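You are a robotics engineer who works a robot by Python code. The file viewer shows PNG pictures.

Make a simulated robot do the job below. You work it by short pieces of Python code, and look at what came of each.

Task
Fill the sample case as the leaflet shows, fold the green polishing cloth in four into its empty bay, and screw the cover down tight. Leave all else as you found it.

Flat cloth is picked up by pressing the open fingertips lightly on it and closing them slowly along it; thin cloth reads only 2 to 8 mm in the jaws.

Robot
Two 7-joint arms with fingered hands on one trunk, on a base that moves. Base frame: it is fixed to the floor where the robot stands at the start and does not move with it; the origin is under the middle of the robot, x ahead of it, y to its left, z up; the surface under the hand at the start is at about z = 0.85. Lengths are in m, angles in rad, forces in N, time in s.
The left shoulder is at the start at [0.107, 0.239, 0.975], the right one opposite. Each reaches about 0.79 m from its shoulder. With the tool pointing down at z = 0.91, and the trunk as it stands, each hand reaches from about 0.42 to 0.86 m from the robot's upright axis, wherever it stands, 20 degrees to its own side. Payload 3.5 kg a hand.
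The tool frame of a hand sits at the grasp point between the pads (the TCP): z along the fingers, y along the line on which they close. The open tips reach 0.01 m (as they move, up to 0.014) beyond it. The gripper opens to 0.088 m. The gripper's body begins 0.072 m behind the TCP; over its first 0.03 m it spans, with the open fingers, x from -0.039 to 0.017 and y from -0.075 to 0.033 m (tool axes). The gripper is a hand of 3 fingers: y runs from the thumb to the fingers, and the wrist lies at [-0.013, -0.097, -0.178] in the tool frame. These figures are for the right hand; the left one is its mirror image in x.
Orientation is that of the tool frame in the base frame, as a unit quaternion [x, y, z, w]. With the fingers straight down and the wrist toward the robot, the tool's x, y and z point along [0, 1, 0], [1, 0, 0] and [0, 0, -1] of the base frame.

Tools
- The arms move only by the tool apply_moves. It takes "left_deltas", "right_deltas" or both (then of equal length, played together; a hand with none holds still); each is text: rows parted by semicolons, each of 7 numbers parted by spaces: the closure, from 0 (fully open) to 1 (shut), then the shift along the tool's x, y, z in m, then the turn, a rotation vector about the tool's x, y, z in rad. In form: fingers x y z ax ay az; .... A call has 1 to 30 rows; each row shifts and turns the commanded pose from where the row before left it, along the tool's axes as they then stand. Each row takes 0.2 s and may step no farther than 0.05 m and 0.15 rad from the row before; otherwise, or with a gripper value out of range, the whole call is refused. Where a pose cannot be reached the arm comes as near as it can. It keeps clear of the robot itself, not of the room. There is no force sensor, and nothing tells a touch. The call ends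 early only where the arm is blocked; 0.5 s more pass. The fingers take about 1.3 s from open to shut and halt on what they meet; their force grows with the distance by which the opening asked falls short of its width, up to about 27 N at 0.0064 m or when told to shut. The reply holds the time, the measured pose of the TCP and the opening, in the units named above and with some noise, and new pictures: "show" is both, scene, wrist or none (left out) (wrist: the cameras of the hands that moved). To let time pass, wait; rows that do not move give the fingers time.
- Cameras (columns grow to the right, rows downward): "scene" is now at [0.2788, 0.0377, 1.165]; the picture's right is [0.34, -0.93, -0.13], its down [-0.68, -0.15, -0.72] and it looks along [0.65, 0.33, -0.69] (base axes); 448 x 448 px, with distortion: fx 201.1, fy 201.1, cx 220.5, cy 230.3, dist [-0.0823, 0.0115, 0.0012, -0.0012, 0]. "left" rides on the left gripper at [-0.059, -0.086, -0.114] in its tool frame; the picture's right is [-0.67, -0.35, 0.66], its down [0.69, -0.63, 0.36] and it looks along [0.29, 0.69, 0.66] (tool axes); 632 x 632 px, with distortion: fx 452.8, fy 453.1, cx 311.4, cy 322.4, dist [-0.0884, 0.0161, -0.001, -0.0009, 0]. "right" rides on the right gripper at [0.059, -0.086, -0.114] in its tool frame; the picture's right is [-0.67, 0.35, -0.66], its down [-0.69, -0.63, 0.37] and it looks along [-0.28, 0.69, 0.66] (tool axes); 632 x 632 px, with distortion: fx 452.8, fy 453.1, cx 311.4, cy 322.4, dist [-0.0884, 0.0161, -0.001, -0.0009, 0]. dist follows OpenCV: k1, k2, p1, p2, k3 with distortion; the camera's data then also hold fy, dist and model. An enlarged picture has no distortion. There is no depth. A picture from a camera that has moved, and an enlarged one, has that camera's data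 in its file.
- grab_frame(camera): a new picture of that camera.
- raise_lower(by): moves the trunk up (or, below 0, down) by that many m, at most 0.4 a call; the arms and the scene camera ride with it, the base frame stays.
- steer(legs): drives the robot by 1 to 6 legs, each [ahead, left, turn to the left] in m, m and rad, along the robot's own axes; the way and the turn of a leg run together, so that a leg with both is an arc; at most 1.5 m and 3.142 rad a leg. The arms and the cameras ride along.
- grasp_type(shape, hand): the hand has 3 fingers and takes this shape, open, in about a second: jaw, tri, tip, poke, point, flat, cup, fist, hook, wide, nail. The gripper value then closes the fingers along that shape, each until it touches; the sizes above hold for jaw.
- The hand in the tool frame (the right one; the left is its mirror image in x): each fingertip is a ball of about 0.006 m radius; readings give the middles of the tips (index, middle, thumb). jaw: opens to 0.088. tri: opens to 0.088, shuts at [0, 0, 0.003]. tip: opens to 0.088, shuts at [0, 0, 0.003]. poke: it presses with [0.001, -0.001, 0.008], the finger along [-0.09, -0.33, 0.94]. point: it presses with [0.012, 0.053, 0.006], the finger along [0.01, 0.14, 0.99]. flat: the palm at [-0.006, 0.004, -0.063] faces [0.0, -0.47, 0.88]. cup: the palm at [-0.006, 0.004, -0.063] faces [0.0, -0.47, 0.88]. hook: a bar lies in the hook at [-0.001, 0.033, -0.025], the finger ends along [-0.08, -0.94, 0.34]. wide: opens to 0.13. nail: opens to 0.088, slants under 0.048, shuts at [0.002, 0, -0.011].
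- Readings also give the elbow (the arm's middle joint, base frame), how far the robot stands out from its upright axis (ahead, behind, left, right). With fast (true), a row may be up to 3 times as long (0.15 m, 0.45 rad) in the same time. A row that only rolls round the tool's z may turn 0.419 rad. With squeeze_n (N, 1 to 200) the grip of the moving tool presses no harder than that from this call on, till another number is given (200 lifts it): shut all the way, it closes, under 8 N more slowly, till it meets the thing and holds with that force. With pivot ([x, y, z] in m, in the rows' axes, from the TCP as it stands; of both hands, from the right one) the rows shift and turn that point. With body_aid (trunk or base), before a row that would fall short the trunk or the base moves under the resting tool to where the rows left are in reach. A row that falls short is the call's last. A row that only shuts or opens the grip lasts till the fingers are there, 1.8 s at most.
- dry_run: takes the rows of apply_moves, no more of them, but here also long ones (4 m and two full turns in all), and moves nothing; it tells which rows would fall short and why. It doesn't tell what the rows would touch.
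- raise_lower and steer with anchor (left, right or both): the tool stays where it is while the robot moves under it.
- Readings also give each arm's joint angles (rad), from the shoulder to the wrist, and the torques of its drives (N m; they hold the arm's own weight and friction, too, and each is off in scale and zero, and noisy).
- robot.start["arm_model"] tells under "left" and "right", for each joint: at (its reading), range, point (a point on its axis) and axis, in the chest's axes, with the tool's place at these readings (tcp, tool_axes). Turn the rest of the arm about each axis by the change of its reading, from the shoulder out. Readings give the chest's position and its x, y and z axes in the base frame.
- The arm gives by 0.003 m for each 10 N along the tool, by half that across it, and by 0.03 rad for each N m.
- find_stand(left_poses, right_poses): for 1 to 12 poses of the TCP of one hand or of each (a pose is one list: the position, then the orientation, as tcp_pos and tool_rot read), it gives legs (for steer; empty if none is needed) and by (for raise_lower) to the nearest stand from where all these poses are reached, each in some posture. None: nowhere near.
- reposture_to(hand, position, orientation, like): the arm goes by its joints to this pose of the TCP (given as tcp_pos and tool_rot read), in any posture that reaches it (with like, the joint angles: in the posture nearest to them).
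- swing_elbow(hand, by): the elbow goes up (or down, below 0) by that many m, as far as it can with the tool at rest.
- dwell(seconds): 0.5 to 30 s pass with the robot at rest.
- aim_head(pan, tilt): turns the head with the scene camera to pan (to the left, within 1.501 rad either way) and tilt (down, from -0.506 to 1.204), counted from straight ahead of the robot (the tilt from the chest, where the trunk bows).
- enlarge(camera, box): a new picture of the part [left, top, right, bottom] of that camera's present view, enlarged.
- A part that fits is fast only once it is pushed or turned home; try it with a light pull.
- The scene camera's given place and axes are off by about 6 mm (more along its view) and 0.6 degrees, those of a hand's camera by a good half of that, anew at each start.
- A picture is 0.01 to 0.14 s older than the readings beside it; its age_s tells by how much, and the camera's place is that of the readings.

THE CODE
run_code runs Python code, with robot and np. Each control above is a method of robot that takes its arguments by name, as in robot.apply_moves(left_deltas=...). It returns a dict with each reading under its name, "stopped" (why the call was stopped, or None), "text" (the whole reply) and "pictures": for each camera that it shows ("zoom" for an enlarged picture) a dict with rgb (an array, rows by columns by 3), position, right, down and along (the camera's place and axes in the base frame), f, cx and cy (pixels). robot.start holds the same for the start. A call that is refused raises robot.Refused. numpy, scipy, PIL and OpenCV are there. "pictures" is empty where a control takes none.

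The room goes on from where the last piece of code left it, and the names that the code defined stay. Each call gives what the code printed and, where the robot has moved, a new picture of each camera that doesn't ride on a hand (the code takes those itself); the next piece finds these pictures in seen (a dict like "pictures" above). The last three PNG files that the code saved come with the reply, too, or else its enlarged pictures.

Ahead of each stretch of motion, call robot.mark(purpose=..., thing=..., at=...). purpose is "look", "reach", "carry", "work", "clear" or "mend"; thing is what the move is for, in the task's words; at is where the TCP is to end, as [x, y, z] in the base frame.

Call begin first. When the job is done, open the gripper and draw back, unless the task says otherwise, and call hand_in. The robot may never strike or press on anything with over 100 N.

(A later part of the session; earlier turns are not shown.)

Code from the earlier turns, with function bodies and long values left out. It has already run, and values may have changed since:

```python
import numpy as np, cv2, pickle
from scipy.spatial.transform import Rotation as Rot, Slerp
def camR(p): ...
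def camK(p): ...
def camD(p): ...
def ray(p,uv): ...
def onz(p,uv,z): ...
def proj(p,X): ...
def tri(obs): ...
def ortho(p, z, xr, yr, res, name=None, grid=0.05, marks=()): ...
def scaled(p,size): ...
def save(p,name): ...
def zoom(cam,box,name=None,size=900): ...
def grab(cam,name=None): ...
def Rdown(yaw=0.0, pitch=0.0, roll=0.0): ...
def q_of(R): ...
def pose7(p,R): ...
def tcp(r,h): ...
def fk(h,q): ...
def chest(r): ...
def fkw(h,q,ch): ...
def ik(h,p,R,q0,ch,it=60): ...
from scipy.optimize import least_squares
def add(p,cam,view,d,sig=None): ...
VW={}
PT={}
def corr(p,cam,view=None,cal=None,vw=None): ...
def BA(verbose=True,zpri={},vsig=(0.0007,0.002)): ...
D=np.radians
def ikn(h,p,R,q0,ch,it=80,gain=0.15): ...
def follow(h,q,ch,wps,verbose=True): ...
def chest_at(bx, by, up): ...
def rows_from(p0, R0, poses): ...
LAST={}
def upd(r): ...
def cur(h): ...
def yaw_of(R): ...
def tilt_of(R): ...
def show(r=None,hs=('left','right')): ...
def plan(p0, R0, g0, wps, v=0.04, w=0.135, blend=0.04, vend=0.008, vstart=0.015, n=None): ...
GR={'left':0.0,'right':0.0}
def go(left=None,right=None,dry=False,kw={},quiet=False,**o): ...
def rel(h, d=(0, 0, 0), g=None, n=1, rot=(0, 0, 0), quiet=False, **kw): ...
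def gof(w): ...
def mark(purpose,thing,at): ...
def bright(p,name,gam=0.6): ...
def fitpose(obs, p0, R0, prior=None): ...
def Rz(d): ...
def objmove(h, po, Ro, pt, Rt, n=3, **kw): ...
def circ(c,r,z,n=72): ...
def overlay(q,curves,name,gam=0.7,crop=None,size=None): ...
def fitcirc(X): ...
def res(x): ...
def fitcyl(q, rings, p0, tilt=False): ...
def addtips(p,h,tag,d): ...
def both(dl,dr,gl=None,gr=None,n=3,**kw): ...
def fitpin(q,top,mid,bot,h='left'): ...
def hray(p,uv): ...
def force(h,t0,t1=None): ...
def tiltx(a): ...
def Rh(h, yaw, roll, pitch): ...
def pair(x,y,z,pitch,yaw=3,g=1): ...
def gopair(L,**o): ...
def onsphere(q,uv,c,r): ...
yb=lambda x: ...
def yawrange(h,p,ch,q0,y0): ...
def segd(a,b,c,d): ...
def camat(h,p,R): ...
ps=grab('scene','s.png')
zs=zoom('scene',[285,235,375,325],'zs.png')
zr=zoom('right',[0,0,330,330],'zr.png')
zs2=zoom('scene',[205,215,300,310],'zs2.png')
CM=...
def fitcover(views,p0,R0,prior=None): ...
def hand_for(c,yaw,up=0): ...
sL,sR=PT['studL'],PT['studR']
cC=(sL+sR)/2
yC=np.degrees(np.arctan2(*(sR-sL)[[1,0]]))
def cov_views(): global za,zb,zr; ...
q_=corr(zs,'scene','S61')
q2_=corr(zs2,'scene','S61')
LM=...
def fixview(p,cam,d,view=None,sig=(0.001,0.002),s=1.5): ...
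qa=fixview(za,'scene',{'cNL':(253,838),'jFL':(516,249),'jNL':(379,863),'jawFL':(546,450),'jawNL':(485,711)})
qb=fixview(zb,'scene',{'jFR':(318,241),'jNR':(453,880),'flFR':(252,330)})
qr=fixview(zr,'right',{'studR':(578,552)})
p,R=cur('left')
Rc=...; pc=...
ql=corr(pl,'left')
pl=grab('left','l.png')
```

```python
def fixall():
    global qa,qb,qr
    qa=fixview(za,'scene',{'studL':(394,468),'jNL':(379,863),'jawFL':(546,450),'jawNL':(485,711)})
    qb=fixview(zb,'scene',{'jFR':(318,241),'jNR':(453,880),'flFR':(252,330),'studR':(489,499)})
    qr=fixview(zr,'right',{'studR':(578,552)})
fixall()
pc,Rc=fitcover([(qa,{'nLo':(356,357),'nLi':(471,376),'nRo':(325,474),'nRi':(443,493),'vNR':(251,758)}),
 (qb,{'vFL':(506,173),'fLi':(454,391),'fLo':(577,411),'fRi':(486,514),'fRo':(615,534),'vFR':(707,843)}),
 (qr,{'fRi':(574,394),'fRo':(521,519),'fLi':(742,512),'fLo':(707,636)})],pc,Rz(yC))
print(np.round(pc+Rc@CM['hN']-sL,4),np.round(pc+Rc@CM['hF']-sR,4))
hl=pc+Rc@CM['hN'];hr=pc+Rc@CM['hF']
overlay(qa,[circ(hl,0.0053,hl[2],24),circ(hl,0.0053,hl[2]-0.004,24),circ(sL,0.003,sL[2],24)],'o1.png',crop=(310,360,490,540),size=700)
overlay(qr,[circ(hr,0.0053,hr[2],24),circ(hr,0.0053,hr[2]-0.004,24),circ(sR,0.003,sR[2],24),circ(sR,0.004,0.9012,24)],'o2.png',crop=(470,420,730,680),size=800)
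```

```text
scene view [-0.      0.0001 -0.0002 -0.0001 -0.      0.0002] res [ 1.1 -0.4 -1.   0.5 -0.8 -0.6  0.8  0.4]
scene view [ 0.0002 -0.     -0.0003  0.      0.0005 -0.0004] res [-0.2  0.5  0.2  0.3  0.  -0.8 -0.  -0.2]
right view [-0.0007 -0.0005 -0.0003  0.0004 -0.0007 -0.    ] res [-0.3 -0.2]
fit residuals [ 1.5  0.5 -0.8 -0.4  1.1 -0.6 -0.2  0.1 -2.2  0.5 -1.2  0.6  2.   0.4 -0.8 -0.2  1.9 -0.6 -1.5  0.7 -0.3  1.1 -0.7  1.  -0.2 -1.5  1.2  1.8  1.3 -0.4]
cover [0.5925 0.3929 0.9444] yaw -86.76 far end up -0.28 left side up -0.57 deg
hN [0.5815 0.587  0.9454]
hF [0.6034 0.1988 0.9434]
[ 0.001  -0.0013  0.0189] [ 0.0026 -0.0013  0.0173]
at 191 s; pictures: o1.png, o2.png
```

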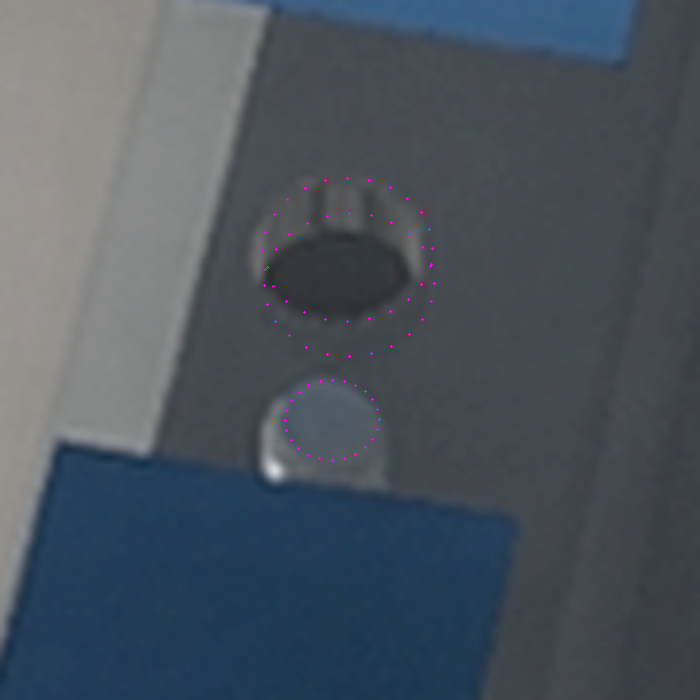

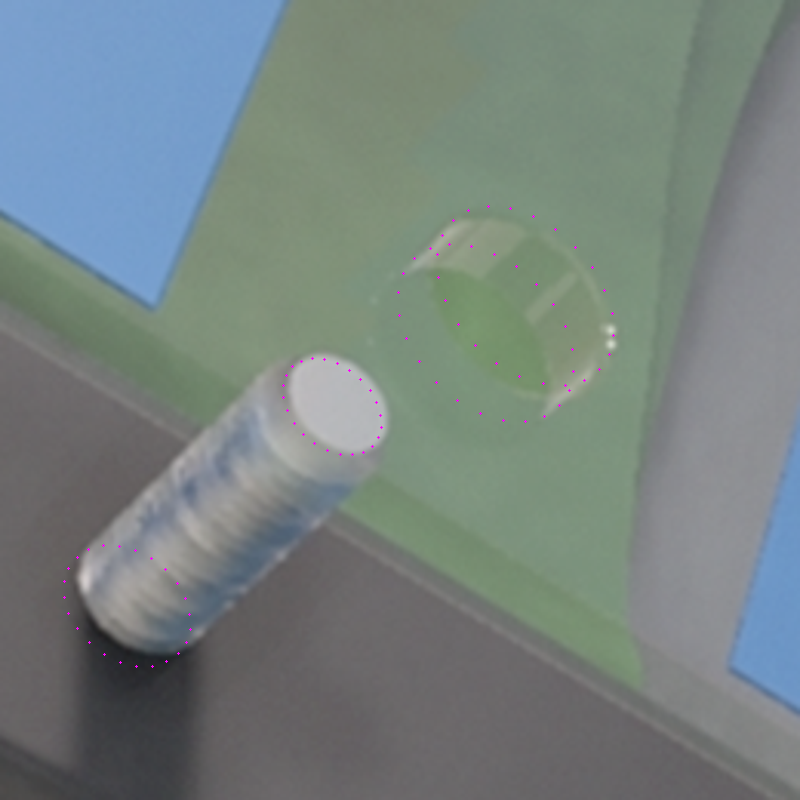

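```python
objmove('left',pc+[0,0.0003,0],Rc,(cC[0],cC[1],0.935),Rz(yC),n=2)
cov_views()
```

```text
left [0.5881 0.3961 0.9443] yaw -83.70 lean [7.9  2.15] open 0.0169 q [1.038, 0.358, -0.935, 1.805, 1.396, -1.497, 0.318] elb [0.4911, 0.7567, 1.0483]
t 191.5 stopped None base [0.1792, 0.4793, 0.005] chest [0.1805, 0.4786, 1.201]
at 191 s; pictures: scene, za.png, zb.png, zr.png
```

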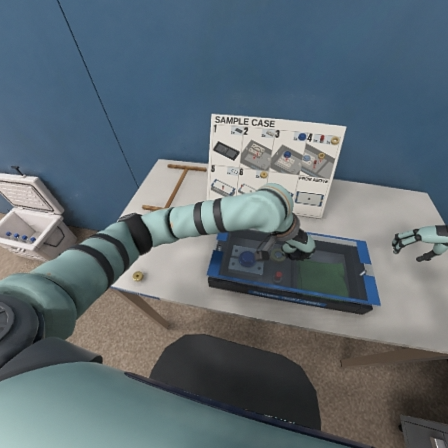

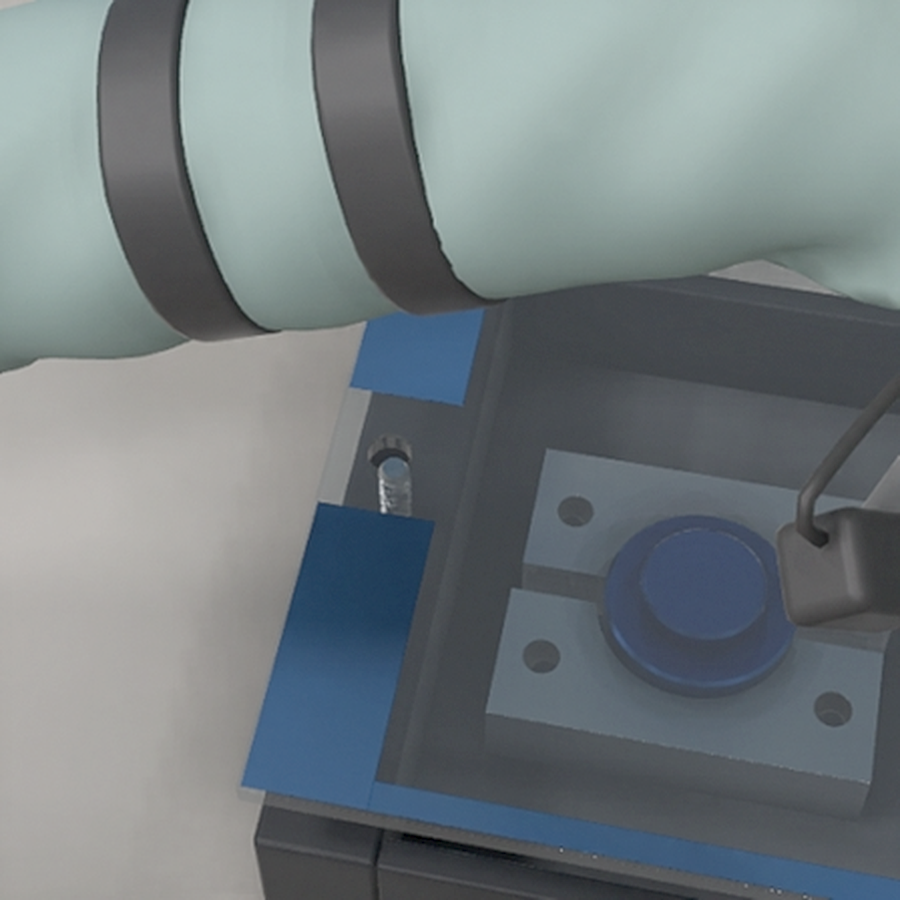

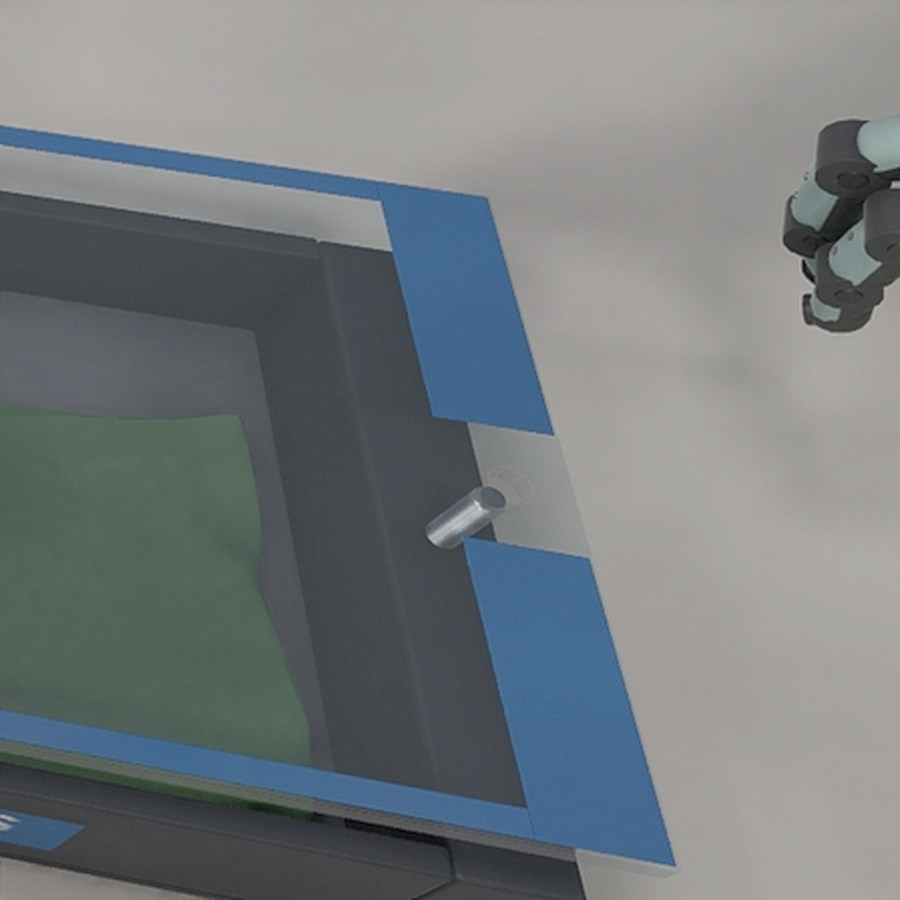

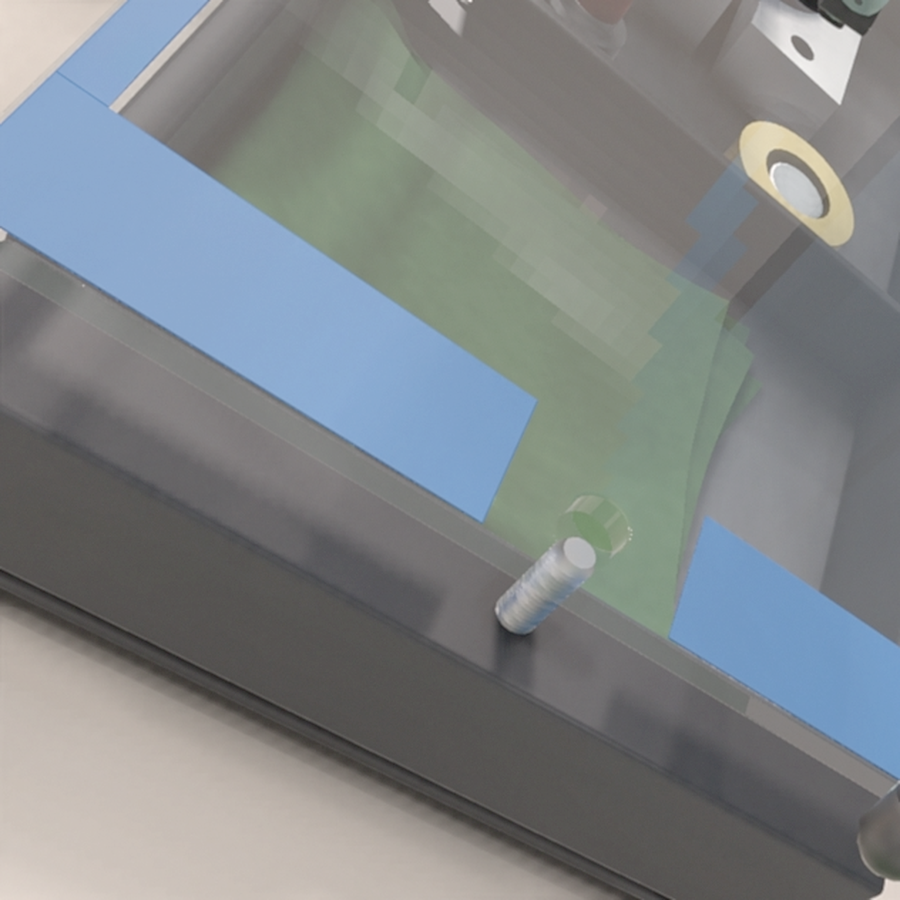

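```python
qa=fixview(za,'scene',{'studL':(395,468),'jNL':(380,863),'jawFL':(547,450),'jawNL':(486,711)})
qb=fixview(zb,'scene',{'jFR':(318,241),'jNR':(454,880),'flFR':(253,330),'studR':(490,499)})
qr=fixview(zr,'right',{'studR':(579,553)})
pc,Rc=fitcover([(qa,{'nLo':(350,386),'nLi':(463,405),'nRo':(319,502),'nRi':(435,521),'vNR':(244,785)}),
 (qb,{'vFL':(487,197),'fLi':(433,415),'fLo':(554,435),'fRi':(464,538),'fRo':(590,558),'vFR':(675,865)}),
 (qr,{'fRi':(537,402),'fRo':(484,522),'fLi':(706,516),'fLo':(669,637)})],pc,Rz(yC))
print(np.round(pc+Rc@CM['hN']-sL,4),np.round(pc+Rc@CM['hF']-sR,4))
hl=pc+Rc@CM['hN'];hr=pc+Rc@CM['hF']
overlay(qa,[circ(hl,0.0053,hl[2],24),circ(sL,0.003,sL[2],24)],'o1.png',crop=(310,370,490,550),size=700)
overlay(qr,[circ(hr,0.0053,hr[2],24),circ(sR,0.003,sR[2],24)],'o2.png',crop=(470,420,730,680),size=800)
```

```text
scene view [-0.0001  0.0001 -0.0003 -0.0001 -0.0003  0.0003] res [ 1.  -0.4 -1.   0.6 -0.9 -0.6  0.8  0.4]
scene view [ 0.0001  0.     -0.0002  0.0001  0.0004 -0.0001] res [ 0.4  0.4  0.2  0.4 -0.4 -0.8 -0.2 -0.2]
right view [-0.0009 -0.0007 -0.0003  0.0007 -0.0008  0.    ] res [-0.3 -0.3]
fit residuals [ 1.5  0.5 -0.8 -0.6  0.6 -0.1 -0.7  0.4 -2.4 -0.1 -0.2 -0.1  1.2  0.2 -0.1 -0.4 -0.2 -0.8 -1.2  0.5  0.9  2.3  0.5  0.4 -0.7 -0.9  0.7  2.4  1.  -0.2]
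cover [0.5899 0.3948 0.9349] yaw -87.03 far end up 0.23 left side up -0.32 deg
hN [0.5799 0.5889 0.9341]
hF [0.6    0.2007 0.9357]
[-0.0006  0.0007  0.0077] [-0.0009  0.0006  0.0096]
at 191 s; pictures: o1.png, o2.png
```

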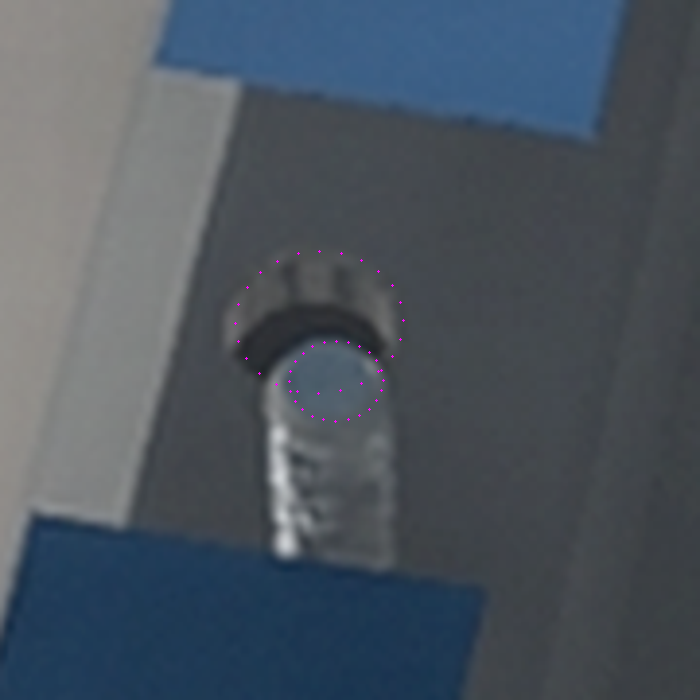

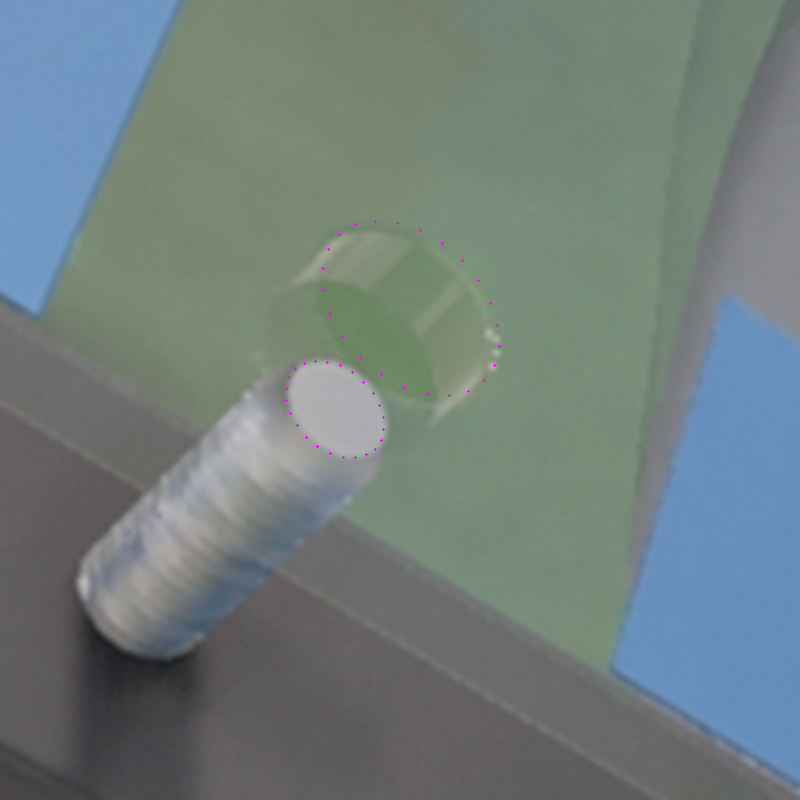

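```python
p,R=cur('left');tq0=np.array(LAST['left_joint torques'])
d=np.array([0.0006,-0.0007,0])
r=upd(robot.apply_moves(left_deltas=rows_from(p,R,[(1,p+d+[0,0,-z],R) for z in(0.002,0.005,0.009,0.014)])));show(r,['left'])
print(force('left',tq0))
cov_views()
```

```text
left [0.5877 0.3955 0.9293] yaw -83.70 lean [7.9  2.15] open 0.0169 q [1.011, 0.351, -0.949, 1.787, 1.361, -1.468, 0.288] elb [0.4836, 0.7567, 1.0403]
t 192.6 stopped None base [0.1792, 0.4793, 0.005] chest [0.1805, 0.4786, 1.2009]
[ 0.0896  0.173  -0.0437]
at 193 s; pictures: scene, za.png, zb.png, zr.png
```

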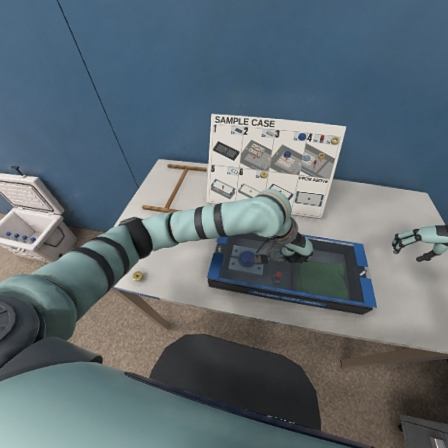

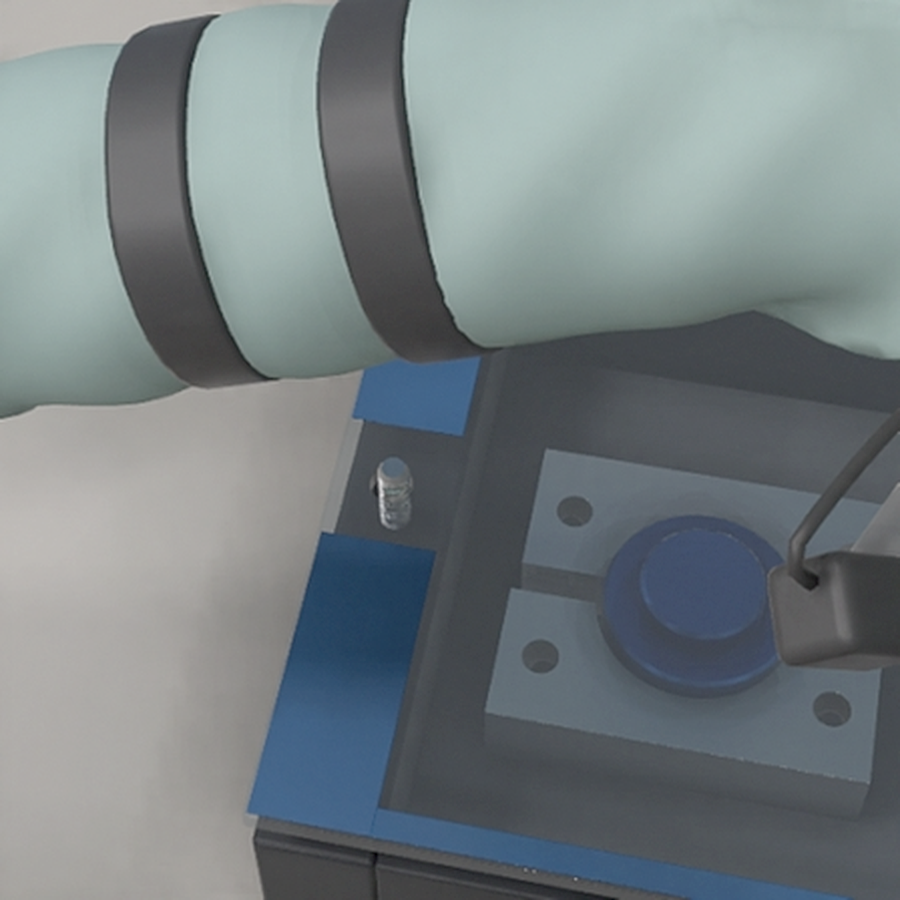

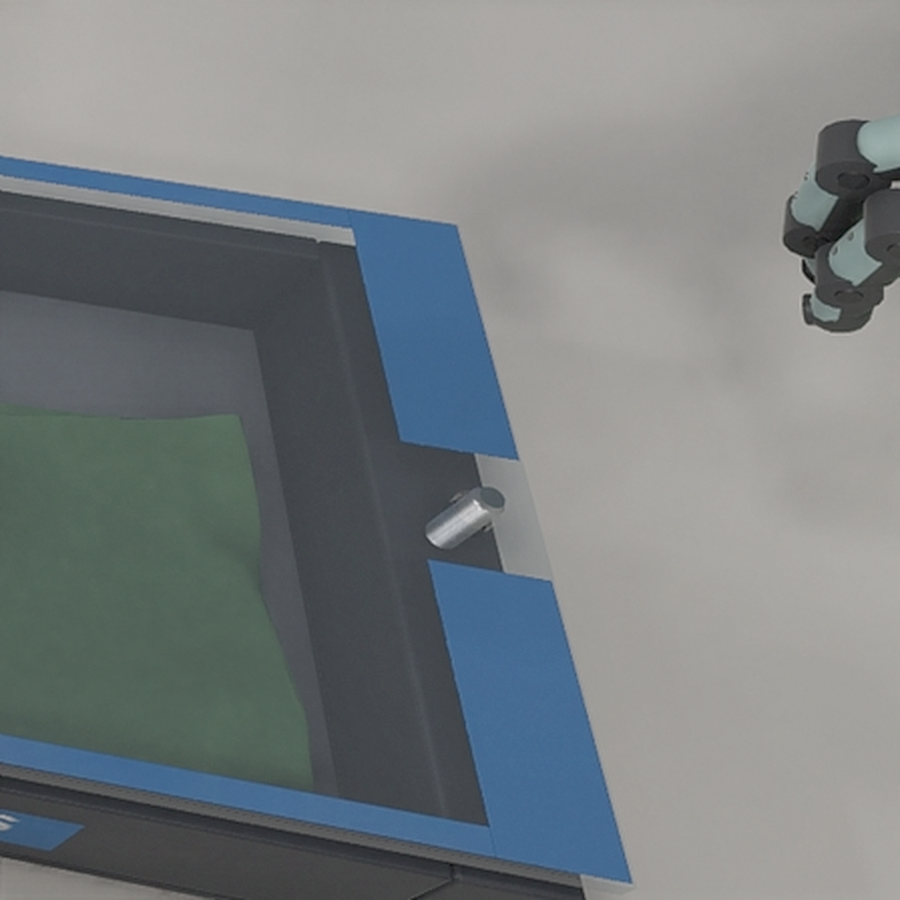

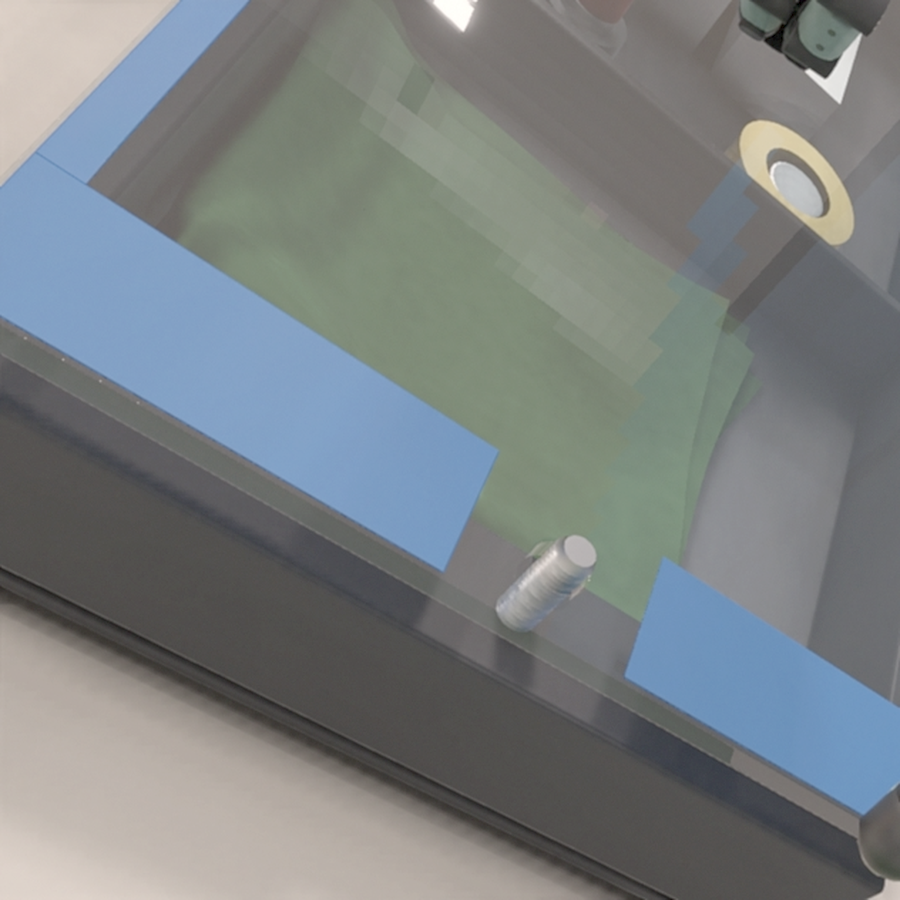

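```python
p,R=cur('left')
d=np.array([0.0006,-0.0005,0])
r=upd(robot.apply_moves(left_deltas=rows_from(p,R,[(1,p+d+[0,0,-z],R) for z in(0.006,0.010,0.0128)])));show(r,['left'])
print(force('left',tq0),LAST['left_fingertips'])
cov_views()
```

```text
left [0.5893 0.3941 0.9174] yaw -83.70 lean [7.9  2.15] open 0.0169 q [0.991, 0.34, -0.958, 1.765, 1.335, -1.442, 0.258] elb [0.4791, 0.7531, 1.0358]
t 193.5 stopped None base [0.1792, 0.4793, 0.005] chest [0.1804, 0.4787, 1.201]
[1.0761 0.1008 2.2181] [[-0.0043, 0.0129, 0.0025], [0.0092, 0.0124, 0.0035], [0.0, -0.0144, 0.0019]]
at 193 s; pictures: scene, za.png, zb.png, zr.png
```

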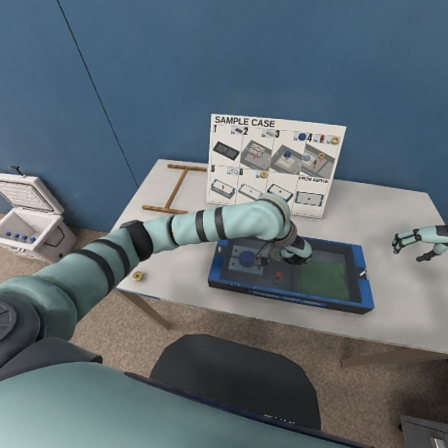

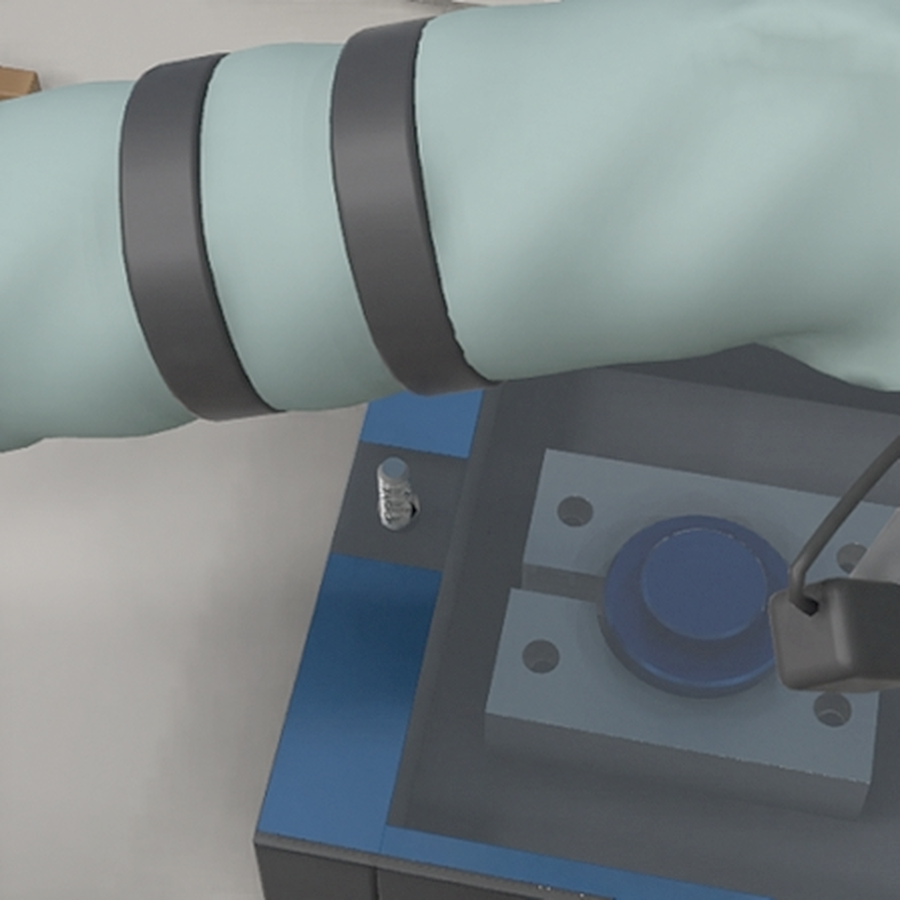

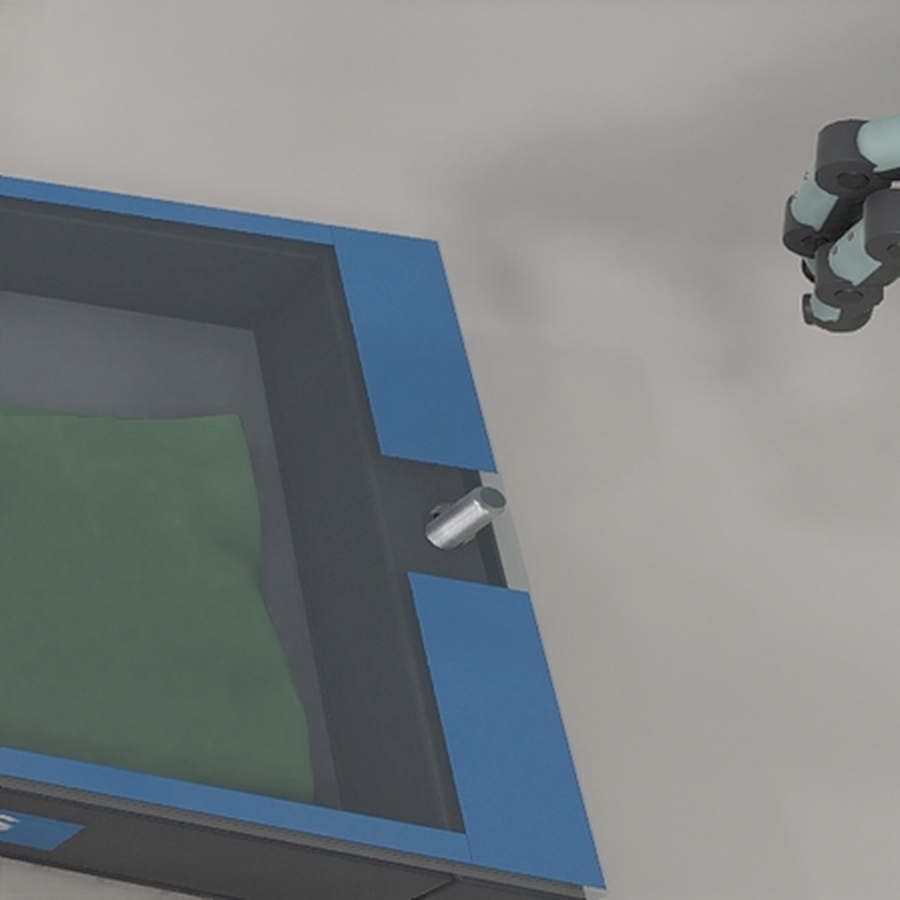

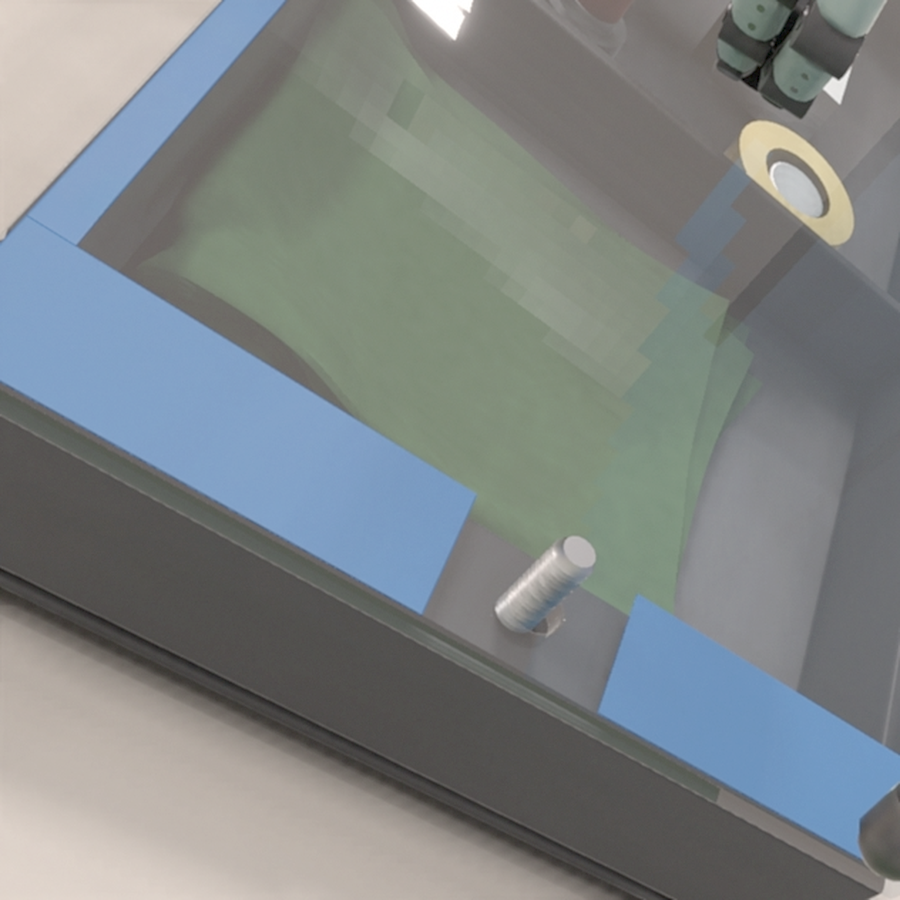

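```python
zn=zoom('scene',[118,255,158,295],'zn.png')
qs=corr(ps,'scene','S61')
for uv,y in[((212,114),0.704),((347,126),0.29)]:
    d=ray(qs,np.array(uv,float));t=(y-qs['position'][1])/d[1];print('leaflet top',qs['position']+t*d)
print(onz(qs,(322,218),0.853),onz(qs,(207,202),0.853))
ch=chest(LAST);n1,n2=PT['nut1'],PT['nut2']
for y1 in(-60,-80,-100):
    print('left',y1)
    q=follow('left',LAST['left_joint angles'],ch,[('up',(0.59,0.41,0.975),Rdown(D(-84))),('ov',(0.47,0.78,0.96),Rdown(D(y1))),('n1',(n1[0],n1[1],0.865),Rdown(D(y1))),('up',(0.48,0.78,0.95),Rdown(D(y1+10))),('sL',(sL[0],sL[1],0.95),Rdown(D(20))),('sL',(sL[0],sL[1],0.92),Rdown(D(20)))])
print('right')
q=follow('right',LAST['right_joint angles'],ch,[('ov',(0.735,0.49,0.96),Rdown(D(82))),('n2',(n2[0],n2[1],0.865),Rdown(D(82))),('up',(0.73,0.5,0.96),Rdown(D(90))),('mid',(0.64,0.3,0.97),Rdown(D(160))),('sR',(sR[0],sR[1],0.95),Rdown(D(230)))])
for y in(230,180,130,80,30,-20,-40):
    q=follow('right',q,ch,[(str(y),(sR[0],sR[1],0.92),Rdown(D(y)))])
q=np.array([0.99,0.72,-1.15,2.22,1.42,-2.43,2.73])
for y in(20,-30,-80,-130,-180,-230,-250):
    q=follow('left',q,ch,[(str(y),(sL[0],sL[1],0.92),Rdown(D(y)))])
```

```text
leaflet top [0.9263 0.704  1.1265]
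leaflet top [0.9773 0.29   1.1165]
[0.8288 0.2809 0.853 ] [0.8044 0.704  0.853 ]
left -60
up       err 0.0000 [ 1.12  0.45 -0.92  1.76  1.65 -1.45  0.29] margin 0.75 elbow [0.5  0.77 1.08]
ov       err 0.0000 [-0.51  1.67  0.24  2.34  2.   -0.77 -0.39] margin 0.17 elbow [0.21 1.02 1.23]
n1       err 0.0000 [-0.32  1.45 -0.15  2.19  1.83 -0.75 -0.57] margin 0.33 elbow [0.19 1.02 1.16]
up       err 0.0000 [-0.45  1.67  0.15  2.37  1.73 -0.69 -0.08] margin 0.14 elbow [0.21 1.02 1.23]
sL       err 0.0000 [ 1.05  0.73 -1.11  2.26  1.59 -2.55  2.83] margin 0.17 elbow [0.48 0.85 1.09]
sL       err 0.0000 [ 1.21  0.78 -1.38  2.23  1.42 -2.22  2.79] margin 0.21 elbow [0.49 0.85 1.13]
left -80
up       err 0.0000 [ 1.12  0.45 -0.92  1.76  1.65 -1.45  0.29] margin 0.75 elbow [0.5  0.77 1.08]
ov       err 0.0000 [-0.17  1.61 -0.01  2.25  2.29 -1.07 -0.72] margin 0.27 elbow [0.23 1.02 1.21]
n1       err 0.0000 [-0.18  1.34 -0.16  2.09  2.08 -1.15 -0.85] margin 0.43 elbow [0.2  1.01 1.12]
up       err 0.0000 [-0.19  1.49  0.03  2.26  2.09 -1.08 -0.48] margin 0.25 elbow [0.21 1.02 1.17]
sL       err 0.0000 [ 1.03  0.72 -1.09  2.26  1.6  -2.57  2.83] margin 0.17 elbow [0.47 0.85 1.09]
sL       err 0.0000 [ 1.21  0.78 -1.37  2.23  1.42 -2.23  2.79] margin 0.21 elbow [0.49 0.85 1.13]
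left -100
up       err 0.0000 [ 1.12  0.45 -0.92  1.76  1.65 -1.45  0.29] margin 0.75 elbow [0.5  0.77 1.08]
ov       err 0.0000 [ 0.12  1.53 -0.22  2.16  2.45 -1.4  -0.88] margin 0.35 elbow [0.25 1.02 1.18]
n1       err 0.0000 [ 0.    1.31 -0.28  2.    2.25 -1.44 -1.03] margin 0.51 elbow [0.23 1.01 1.11]
up       err 0.0000 [ 0.03  1.44 -0.12  2.16  2.32 -1.37 -0.72] margin 0.35 elbow [0.24 1.02 1.15]
sL       err 0.0000 [ 1.03  0.72 -1.09  2.26  1.6  -2.57  2.83] margin 0.17 elbow [0.47 0.85 1.08]
sL       err 0.0000 [ 1.2   0.78 -1.37  2.23  1.42 -2.23  2.79] margin 0.21 elbow [0.49 0.85 1.13]
right
ov       err 0.0000 [ 1.15  0.34 -0.65  1.15  1.76 -1.57 -0.22] margin 0.74 elbow [0.51 0.22 1.08]
n2       err 0.0000 [ 1.11  0.18 -0.7   0.87  1.63 -1.34 -0.49] margin 0.58 elbow [0.5  0.26 1.06]
up       err 0.0000 [ 1.2   0.31 -0.68  1.06  1.86 -1.61 -0.36] margin 0.71 elbow [0.52 0.23 1.09]
mid      err 0.0001 [ 1.26  0.78 -1.05  1.3   2.84 -2.37 -1.08] margin 0.02 elbow [0.5  0.11 1.15]
sR       err 0.0000 [ 1.53  1.02 -1.63  1.73  2.55 -2.32 -2.15] margin 0.31 elbow [0.49 0.07 1.23]
230      err 0.0000 [ 1.52  0.98 -1.71  1.7   2.45 -2.18 -2.25] margin 0.42 elbow [0.49 0.08 1.22]
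180      err 0.0000 [ 1.44  1.03 -1.63  1.48  2.75 -2.04 -1.81] margin 0.11 elbow [0.48 0.06 1.21]
130      err 0.0000 [ 1.13  1.21 -1.26  1.54  2.68 -1.7  -1.32] margin 0.18 elbow [0.43 0.01 1.18]
80       err 0.0000 [ 0.8   1.41 -0.97  1.84  2.28 -1.05 -0.75] margin 0.59 elbow [ 0.36 -0.04  1.17]
30       err 0.0000 [ 0.73  1.52 -0.99  2.17  1.21 -0.77  0.76] margin 0.34 elbow [ 0.33 -0.05  1.19]
-20      err 0.0000 [ 0.69  1.27 -0.88  2.3   1.11 -1.75  2.09] margin 0.22 elbow [ 0.36 -0.03  1.13]
-40      err 0.0000 [ 0.75  1.14 -0.91  2.25  1.35 -2.2   2.61] margin 0.26 elbow [ 0.39 -0.    1.11]
20       err 0.0000 [ 1.16  0.77 -1.33  2.23  1.42 -2.27  2.78] margin 0.22 elbow [0.49 0.85 1.12]
-30      err 0.0000 [ 1.    1.03 -1.19  2.28  1.03 -1.34  1.42] margin 0.24 elbow [0.43 0.93 1.13]
-80      err 0.0000 [ 1.12  1.1  -1.26  2.02  1.76 -0.87 -0.11] margin 0.49 elbow [0.44 0.93 1.16]
-130     err 0.0000 [ 1.13  0.86 -1.13  1.67  2.41 -1.57 -0.91] margin 0.45 elbow [0.48 0.88 1.13]
-180     err 0.0000 [ 1.33  0.65 -1.31  1.46  2.7  -2.15 -1.33] margin 0.16 elbow [0.52 0.81 1.15]
-230     err 0.0000 [ 1.57  0.54 -1.63  1.54  2.64 -2.24 -1.92] margin 0.22 elbow [0.54 0.76 1.2 ]
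-250     err 0.0000 [ 1.65  0.52 -1.72  1.64  2.49 -2.18 -2.18] margin 0.37 elbow [0.54 0.74 1.22]
at 193 s; pictures: zn.png
```

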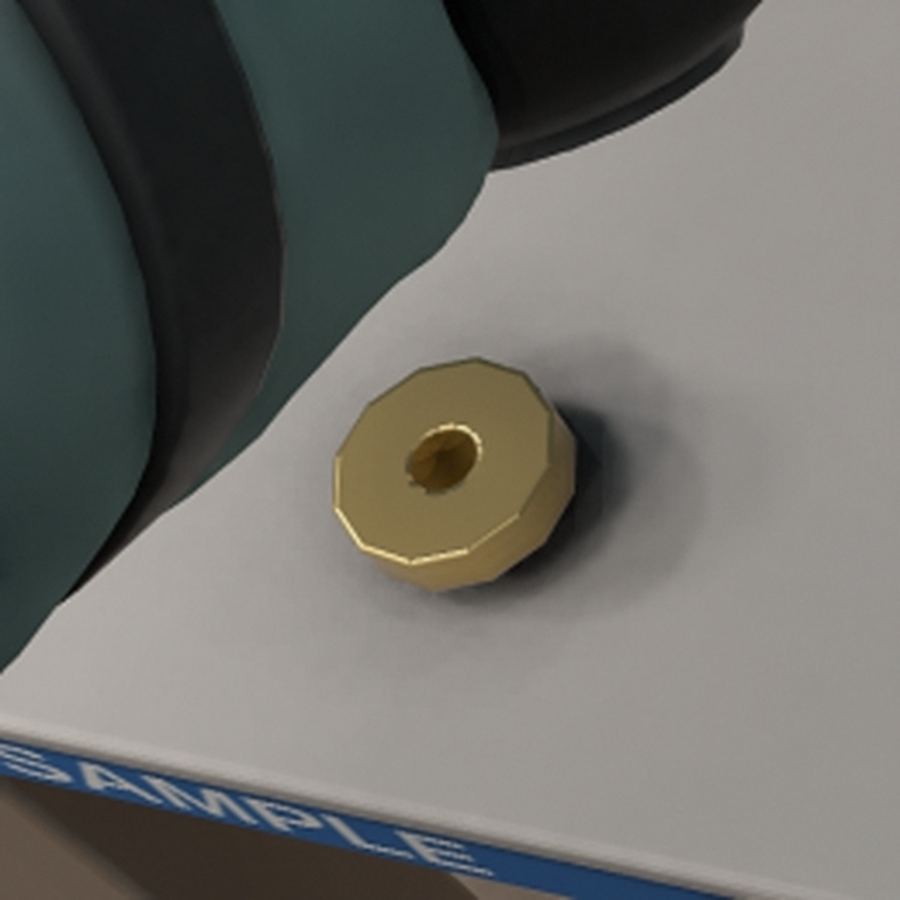

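```python
qn=corr(zn,'scene','S61')
V=np.array([onz(qn,u,0.8668) for u in[(476,357),(525,372),(552,410),(549,467),(519,517),(468,551),(411,561),(361,545),(335,506),(335,456),(367,404),(419,370)]])
c,rr,e=fitcirc(V);ang=np.arctan2(V[:,1]-c[1],V[:,0]-c[0]);ph=np.degrees(np.angle(np.exp(12j*ang).mean()))/12
print(c,rr,e,'vertex phase',ph, onz(qn,(444,458),0.8668))
y1=ph+15-90
while y1<-95:y1+=30
while y1>-65:y1-=30
print('yaw',y1)
mark('clear','cover',(0.589,0.40,0.97))
p,R=cur('left')
r=upd(robot.apply_moves(left_deltas=rows_from(p,R,[(0.72,p+[0,0,0.0005],R),(0.6,p+[0,0,0.002],R),(0.46,p+[0,0,0.003],R),(0.46,p+[0,0,0.004],R)])));GR['left']=0.46;show(r,['left'])
print(force('left',tq0))
mark('reach','brass nuts',(n1[0],n1[1],0.865))
p,R=cur('left')
go(left=[(0.46,p+[0,0.003,0.058],Rdown(D(-84),0,D(3))),(0.46,(0.53,0.60,0.975),Rdown(D(-82))),(0.48,(0.465,0.795,0.945),Rdown(D(y1))),(0.48,(n1[0],n1[1],0.888),Rdown(D(y1)))],
   right=[(0.48,(0.71,0.30,0.98),Rdown(D(80))),(0.48,(0.736,0.51,0.955),Rdown(D(82))),(0.48,(n2[0],n2[1],0.888),Rdown(D(82)))],v=0.045,blend=0.04)
zl=zoom('left',[230,290,450,510],'zl.png');zr=zoom('right',[182,290,402,510],'zr.png')
```

```text
[0.4614 0.8064] 0.014704552787976131 0.00013334259623107975 vertex phase 11.985774175843495 [0.4614 0.8065 0.8668]
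yaw -93.01422582415651
left [0.5896 0.3942 0.9215] yaw -83.59 lean [7.89 2.15] open 0.0458 q [0.986, 0.333, -0.942, 1.766, 1.34, -1.463, 0.26] elb [0.4794, 0.7541, 1.0337]
t 195.2 stopped None base [0.1792, 0.4793, 0.005] chest [0.1803, 0.4785, 1.199]
[-0.2911  1.2108  7.0566]
left [0.4628 0.8046 0.8844] yaw -92.98 lean [0.12 0.23] open 0.0455 q [-0.101, 1.257, -0.087, 2.091, 2.204, -1.484, -0.836] elb [0.2138, 1.0081, 1.0992]
right [0.7356 0.5229 0.89  ] yaw 81.98 lean [-0.01 -0.11] open 0.0454 q [1.094, 0.206, -0.648, 0.986, 1.611, -1.433, -0.379] elb [0.4977, 0.2541, 1.0607]
t 199.5 stopped None base [0.1792, 0.4793, 0.005] chest [0.1805, 0.4825, 1.2002]
at 200 s; pictures: scene, zl.png, zr.png
```

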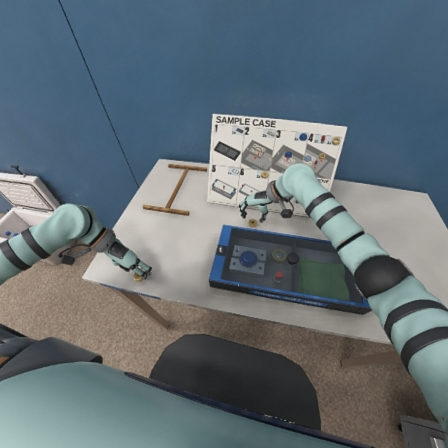

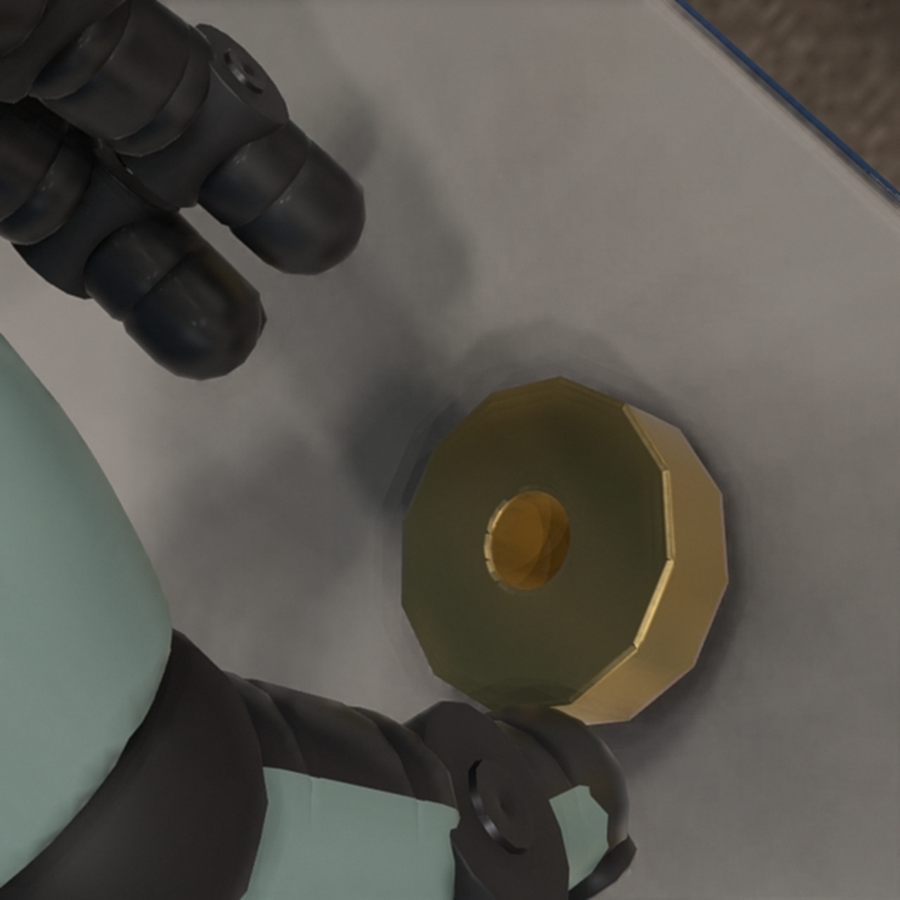

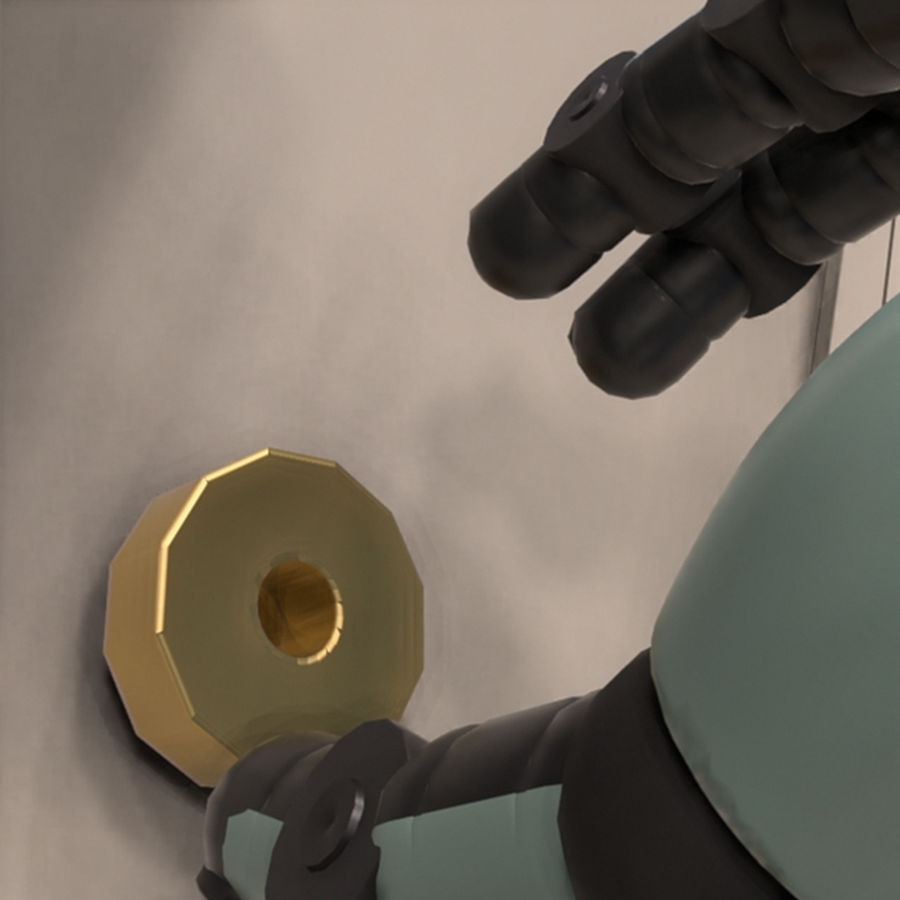

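```python
def fitnut(q,top,low,c0,ph0=None,tilt=False,r=None,h=None,zp=None):
    top=np.array(top,float);low=np.array(low,float).reshape(-1,2)
    X=np.array([onz(q,u,c0[2]) for u in top]);c,rr,e=fitcirc(X)
    an=np.arctan2(X[:,1]-c[1],X[:,0]-c[0]);ph=np.angle(np.exp(12j*an).mean())/12
    kt=np.round((an-ph)/(np.pi/6))
    Y=np.array([onz(q,u,c0[2]-0.009) for u in low]).reshape(-1,3);kl=np.round((np.arctan2(Y[:,1]-c[1],Y[:,0]-c[0])-ph)/(np.pi/6))
    def mdl(x):
        Rn=Rot.from_rotvec([x[6],x[7],0]).as_matrix()
        f=lambda k,dz:x[:3]+np.c_[x[4]*np.cos(x[3]+k*np.pi/6),x[4]*np.sin(x[3]+k*np.pi/6),np.full(len(k),dz)]@Rn.T
        return f(kt,0),f(kl,-x[5]),Rn
    def res(x):
        A,B,_=mdl(x);o=[(proj(q,A)-top).ravel()]
        if len(low):o.append((proj(q,B)-low).ravel())
        o.append(x[6:8]/(0.1 if tilt else 1e-4))
        o.append([(x[4]-(r or 0.0147))/(2e-5 if r else 2e-3),(x[5]-(h or 0.009))/(5e-5 if h else 5e-3),(x[2]-c0[2])/(zp or 0.01)])
        return np.concatenate(o)
    s=least_squares(res,[c[0],c[1],c0[2],ph,0.0147,0.009,0,0],x_scale=1e-3);x=s.x;Rn=mdl(x)[2]
    print('nut',np.round(x[:3],4),'phase %.1f r %.4f h %.4f axis lean'%(np.degrees(x[3]),x[4],x[5]),np.round(np.degrees(Rn[:2,2]),1),'rms %.1f'%np.std(s.fun[:-5]))
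    return x,Rn
ql=corr(zl,'left');qr=corr(zr,'right')
x1,_=fitnut(ql,[(558,377),(627,404),(669,469),(673,559),(638,649),(434,673),(402,605),(403,523),(438,447),(493,393)],[(679,428),(722,494),(728,580),(695,668),(630,720)],n1,zp=0.0002)
x2,_=fitnut(qr,[(269,447),(336,461),(392,513),(423,589),(423,669),(159,632),(163,546),(204,480),(194,718)],[(153,502),(109,566),(104,650),(135,734),(200,785)],n2,zp=0.0002)
print(LAST['left_fingertips'],LAST['right_fingertips'])
```

```text
nut [0.4605 0.8076 0.8669] phase 12.2 r 0.0149 h 0.0090 axis lean [-0. -0.] rms 1.1
nut [0.7392 0.5194 0.8668] phase 7.1 r 0.0149 h 0.0094 axis lean [0. 0.] rms 1.3
[[-0.0044, 0.0297, 0.0026], [0.0109, 0.0295, 0.0028], [0.0, -0.0298, 0.0024]] [[0.0049, 0.0275, 0.0031], [-0.0099, 0.0288, 0.0028], [0.0003, -0.0294, 0.0029]]
at 200 s; pictures: none, as the robot has not moved
```

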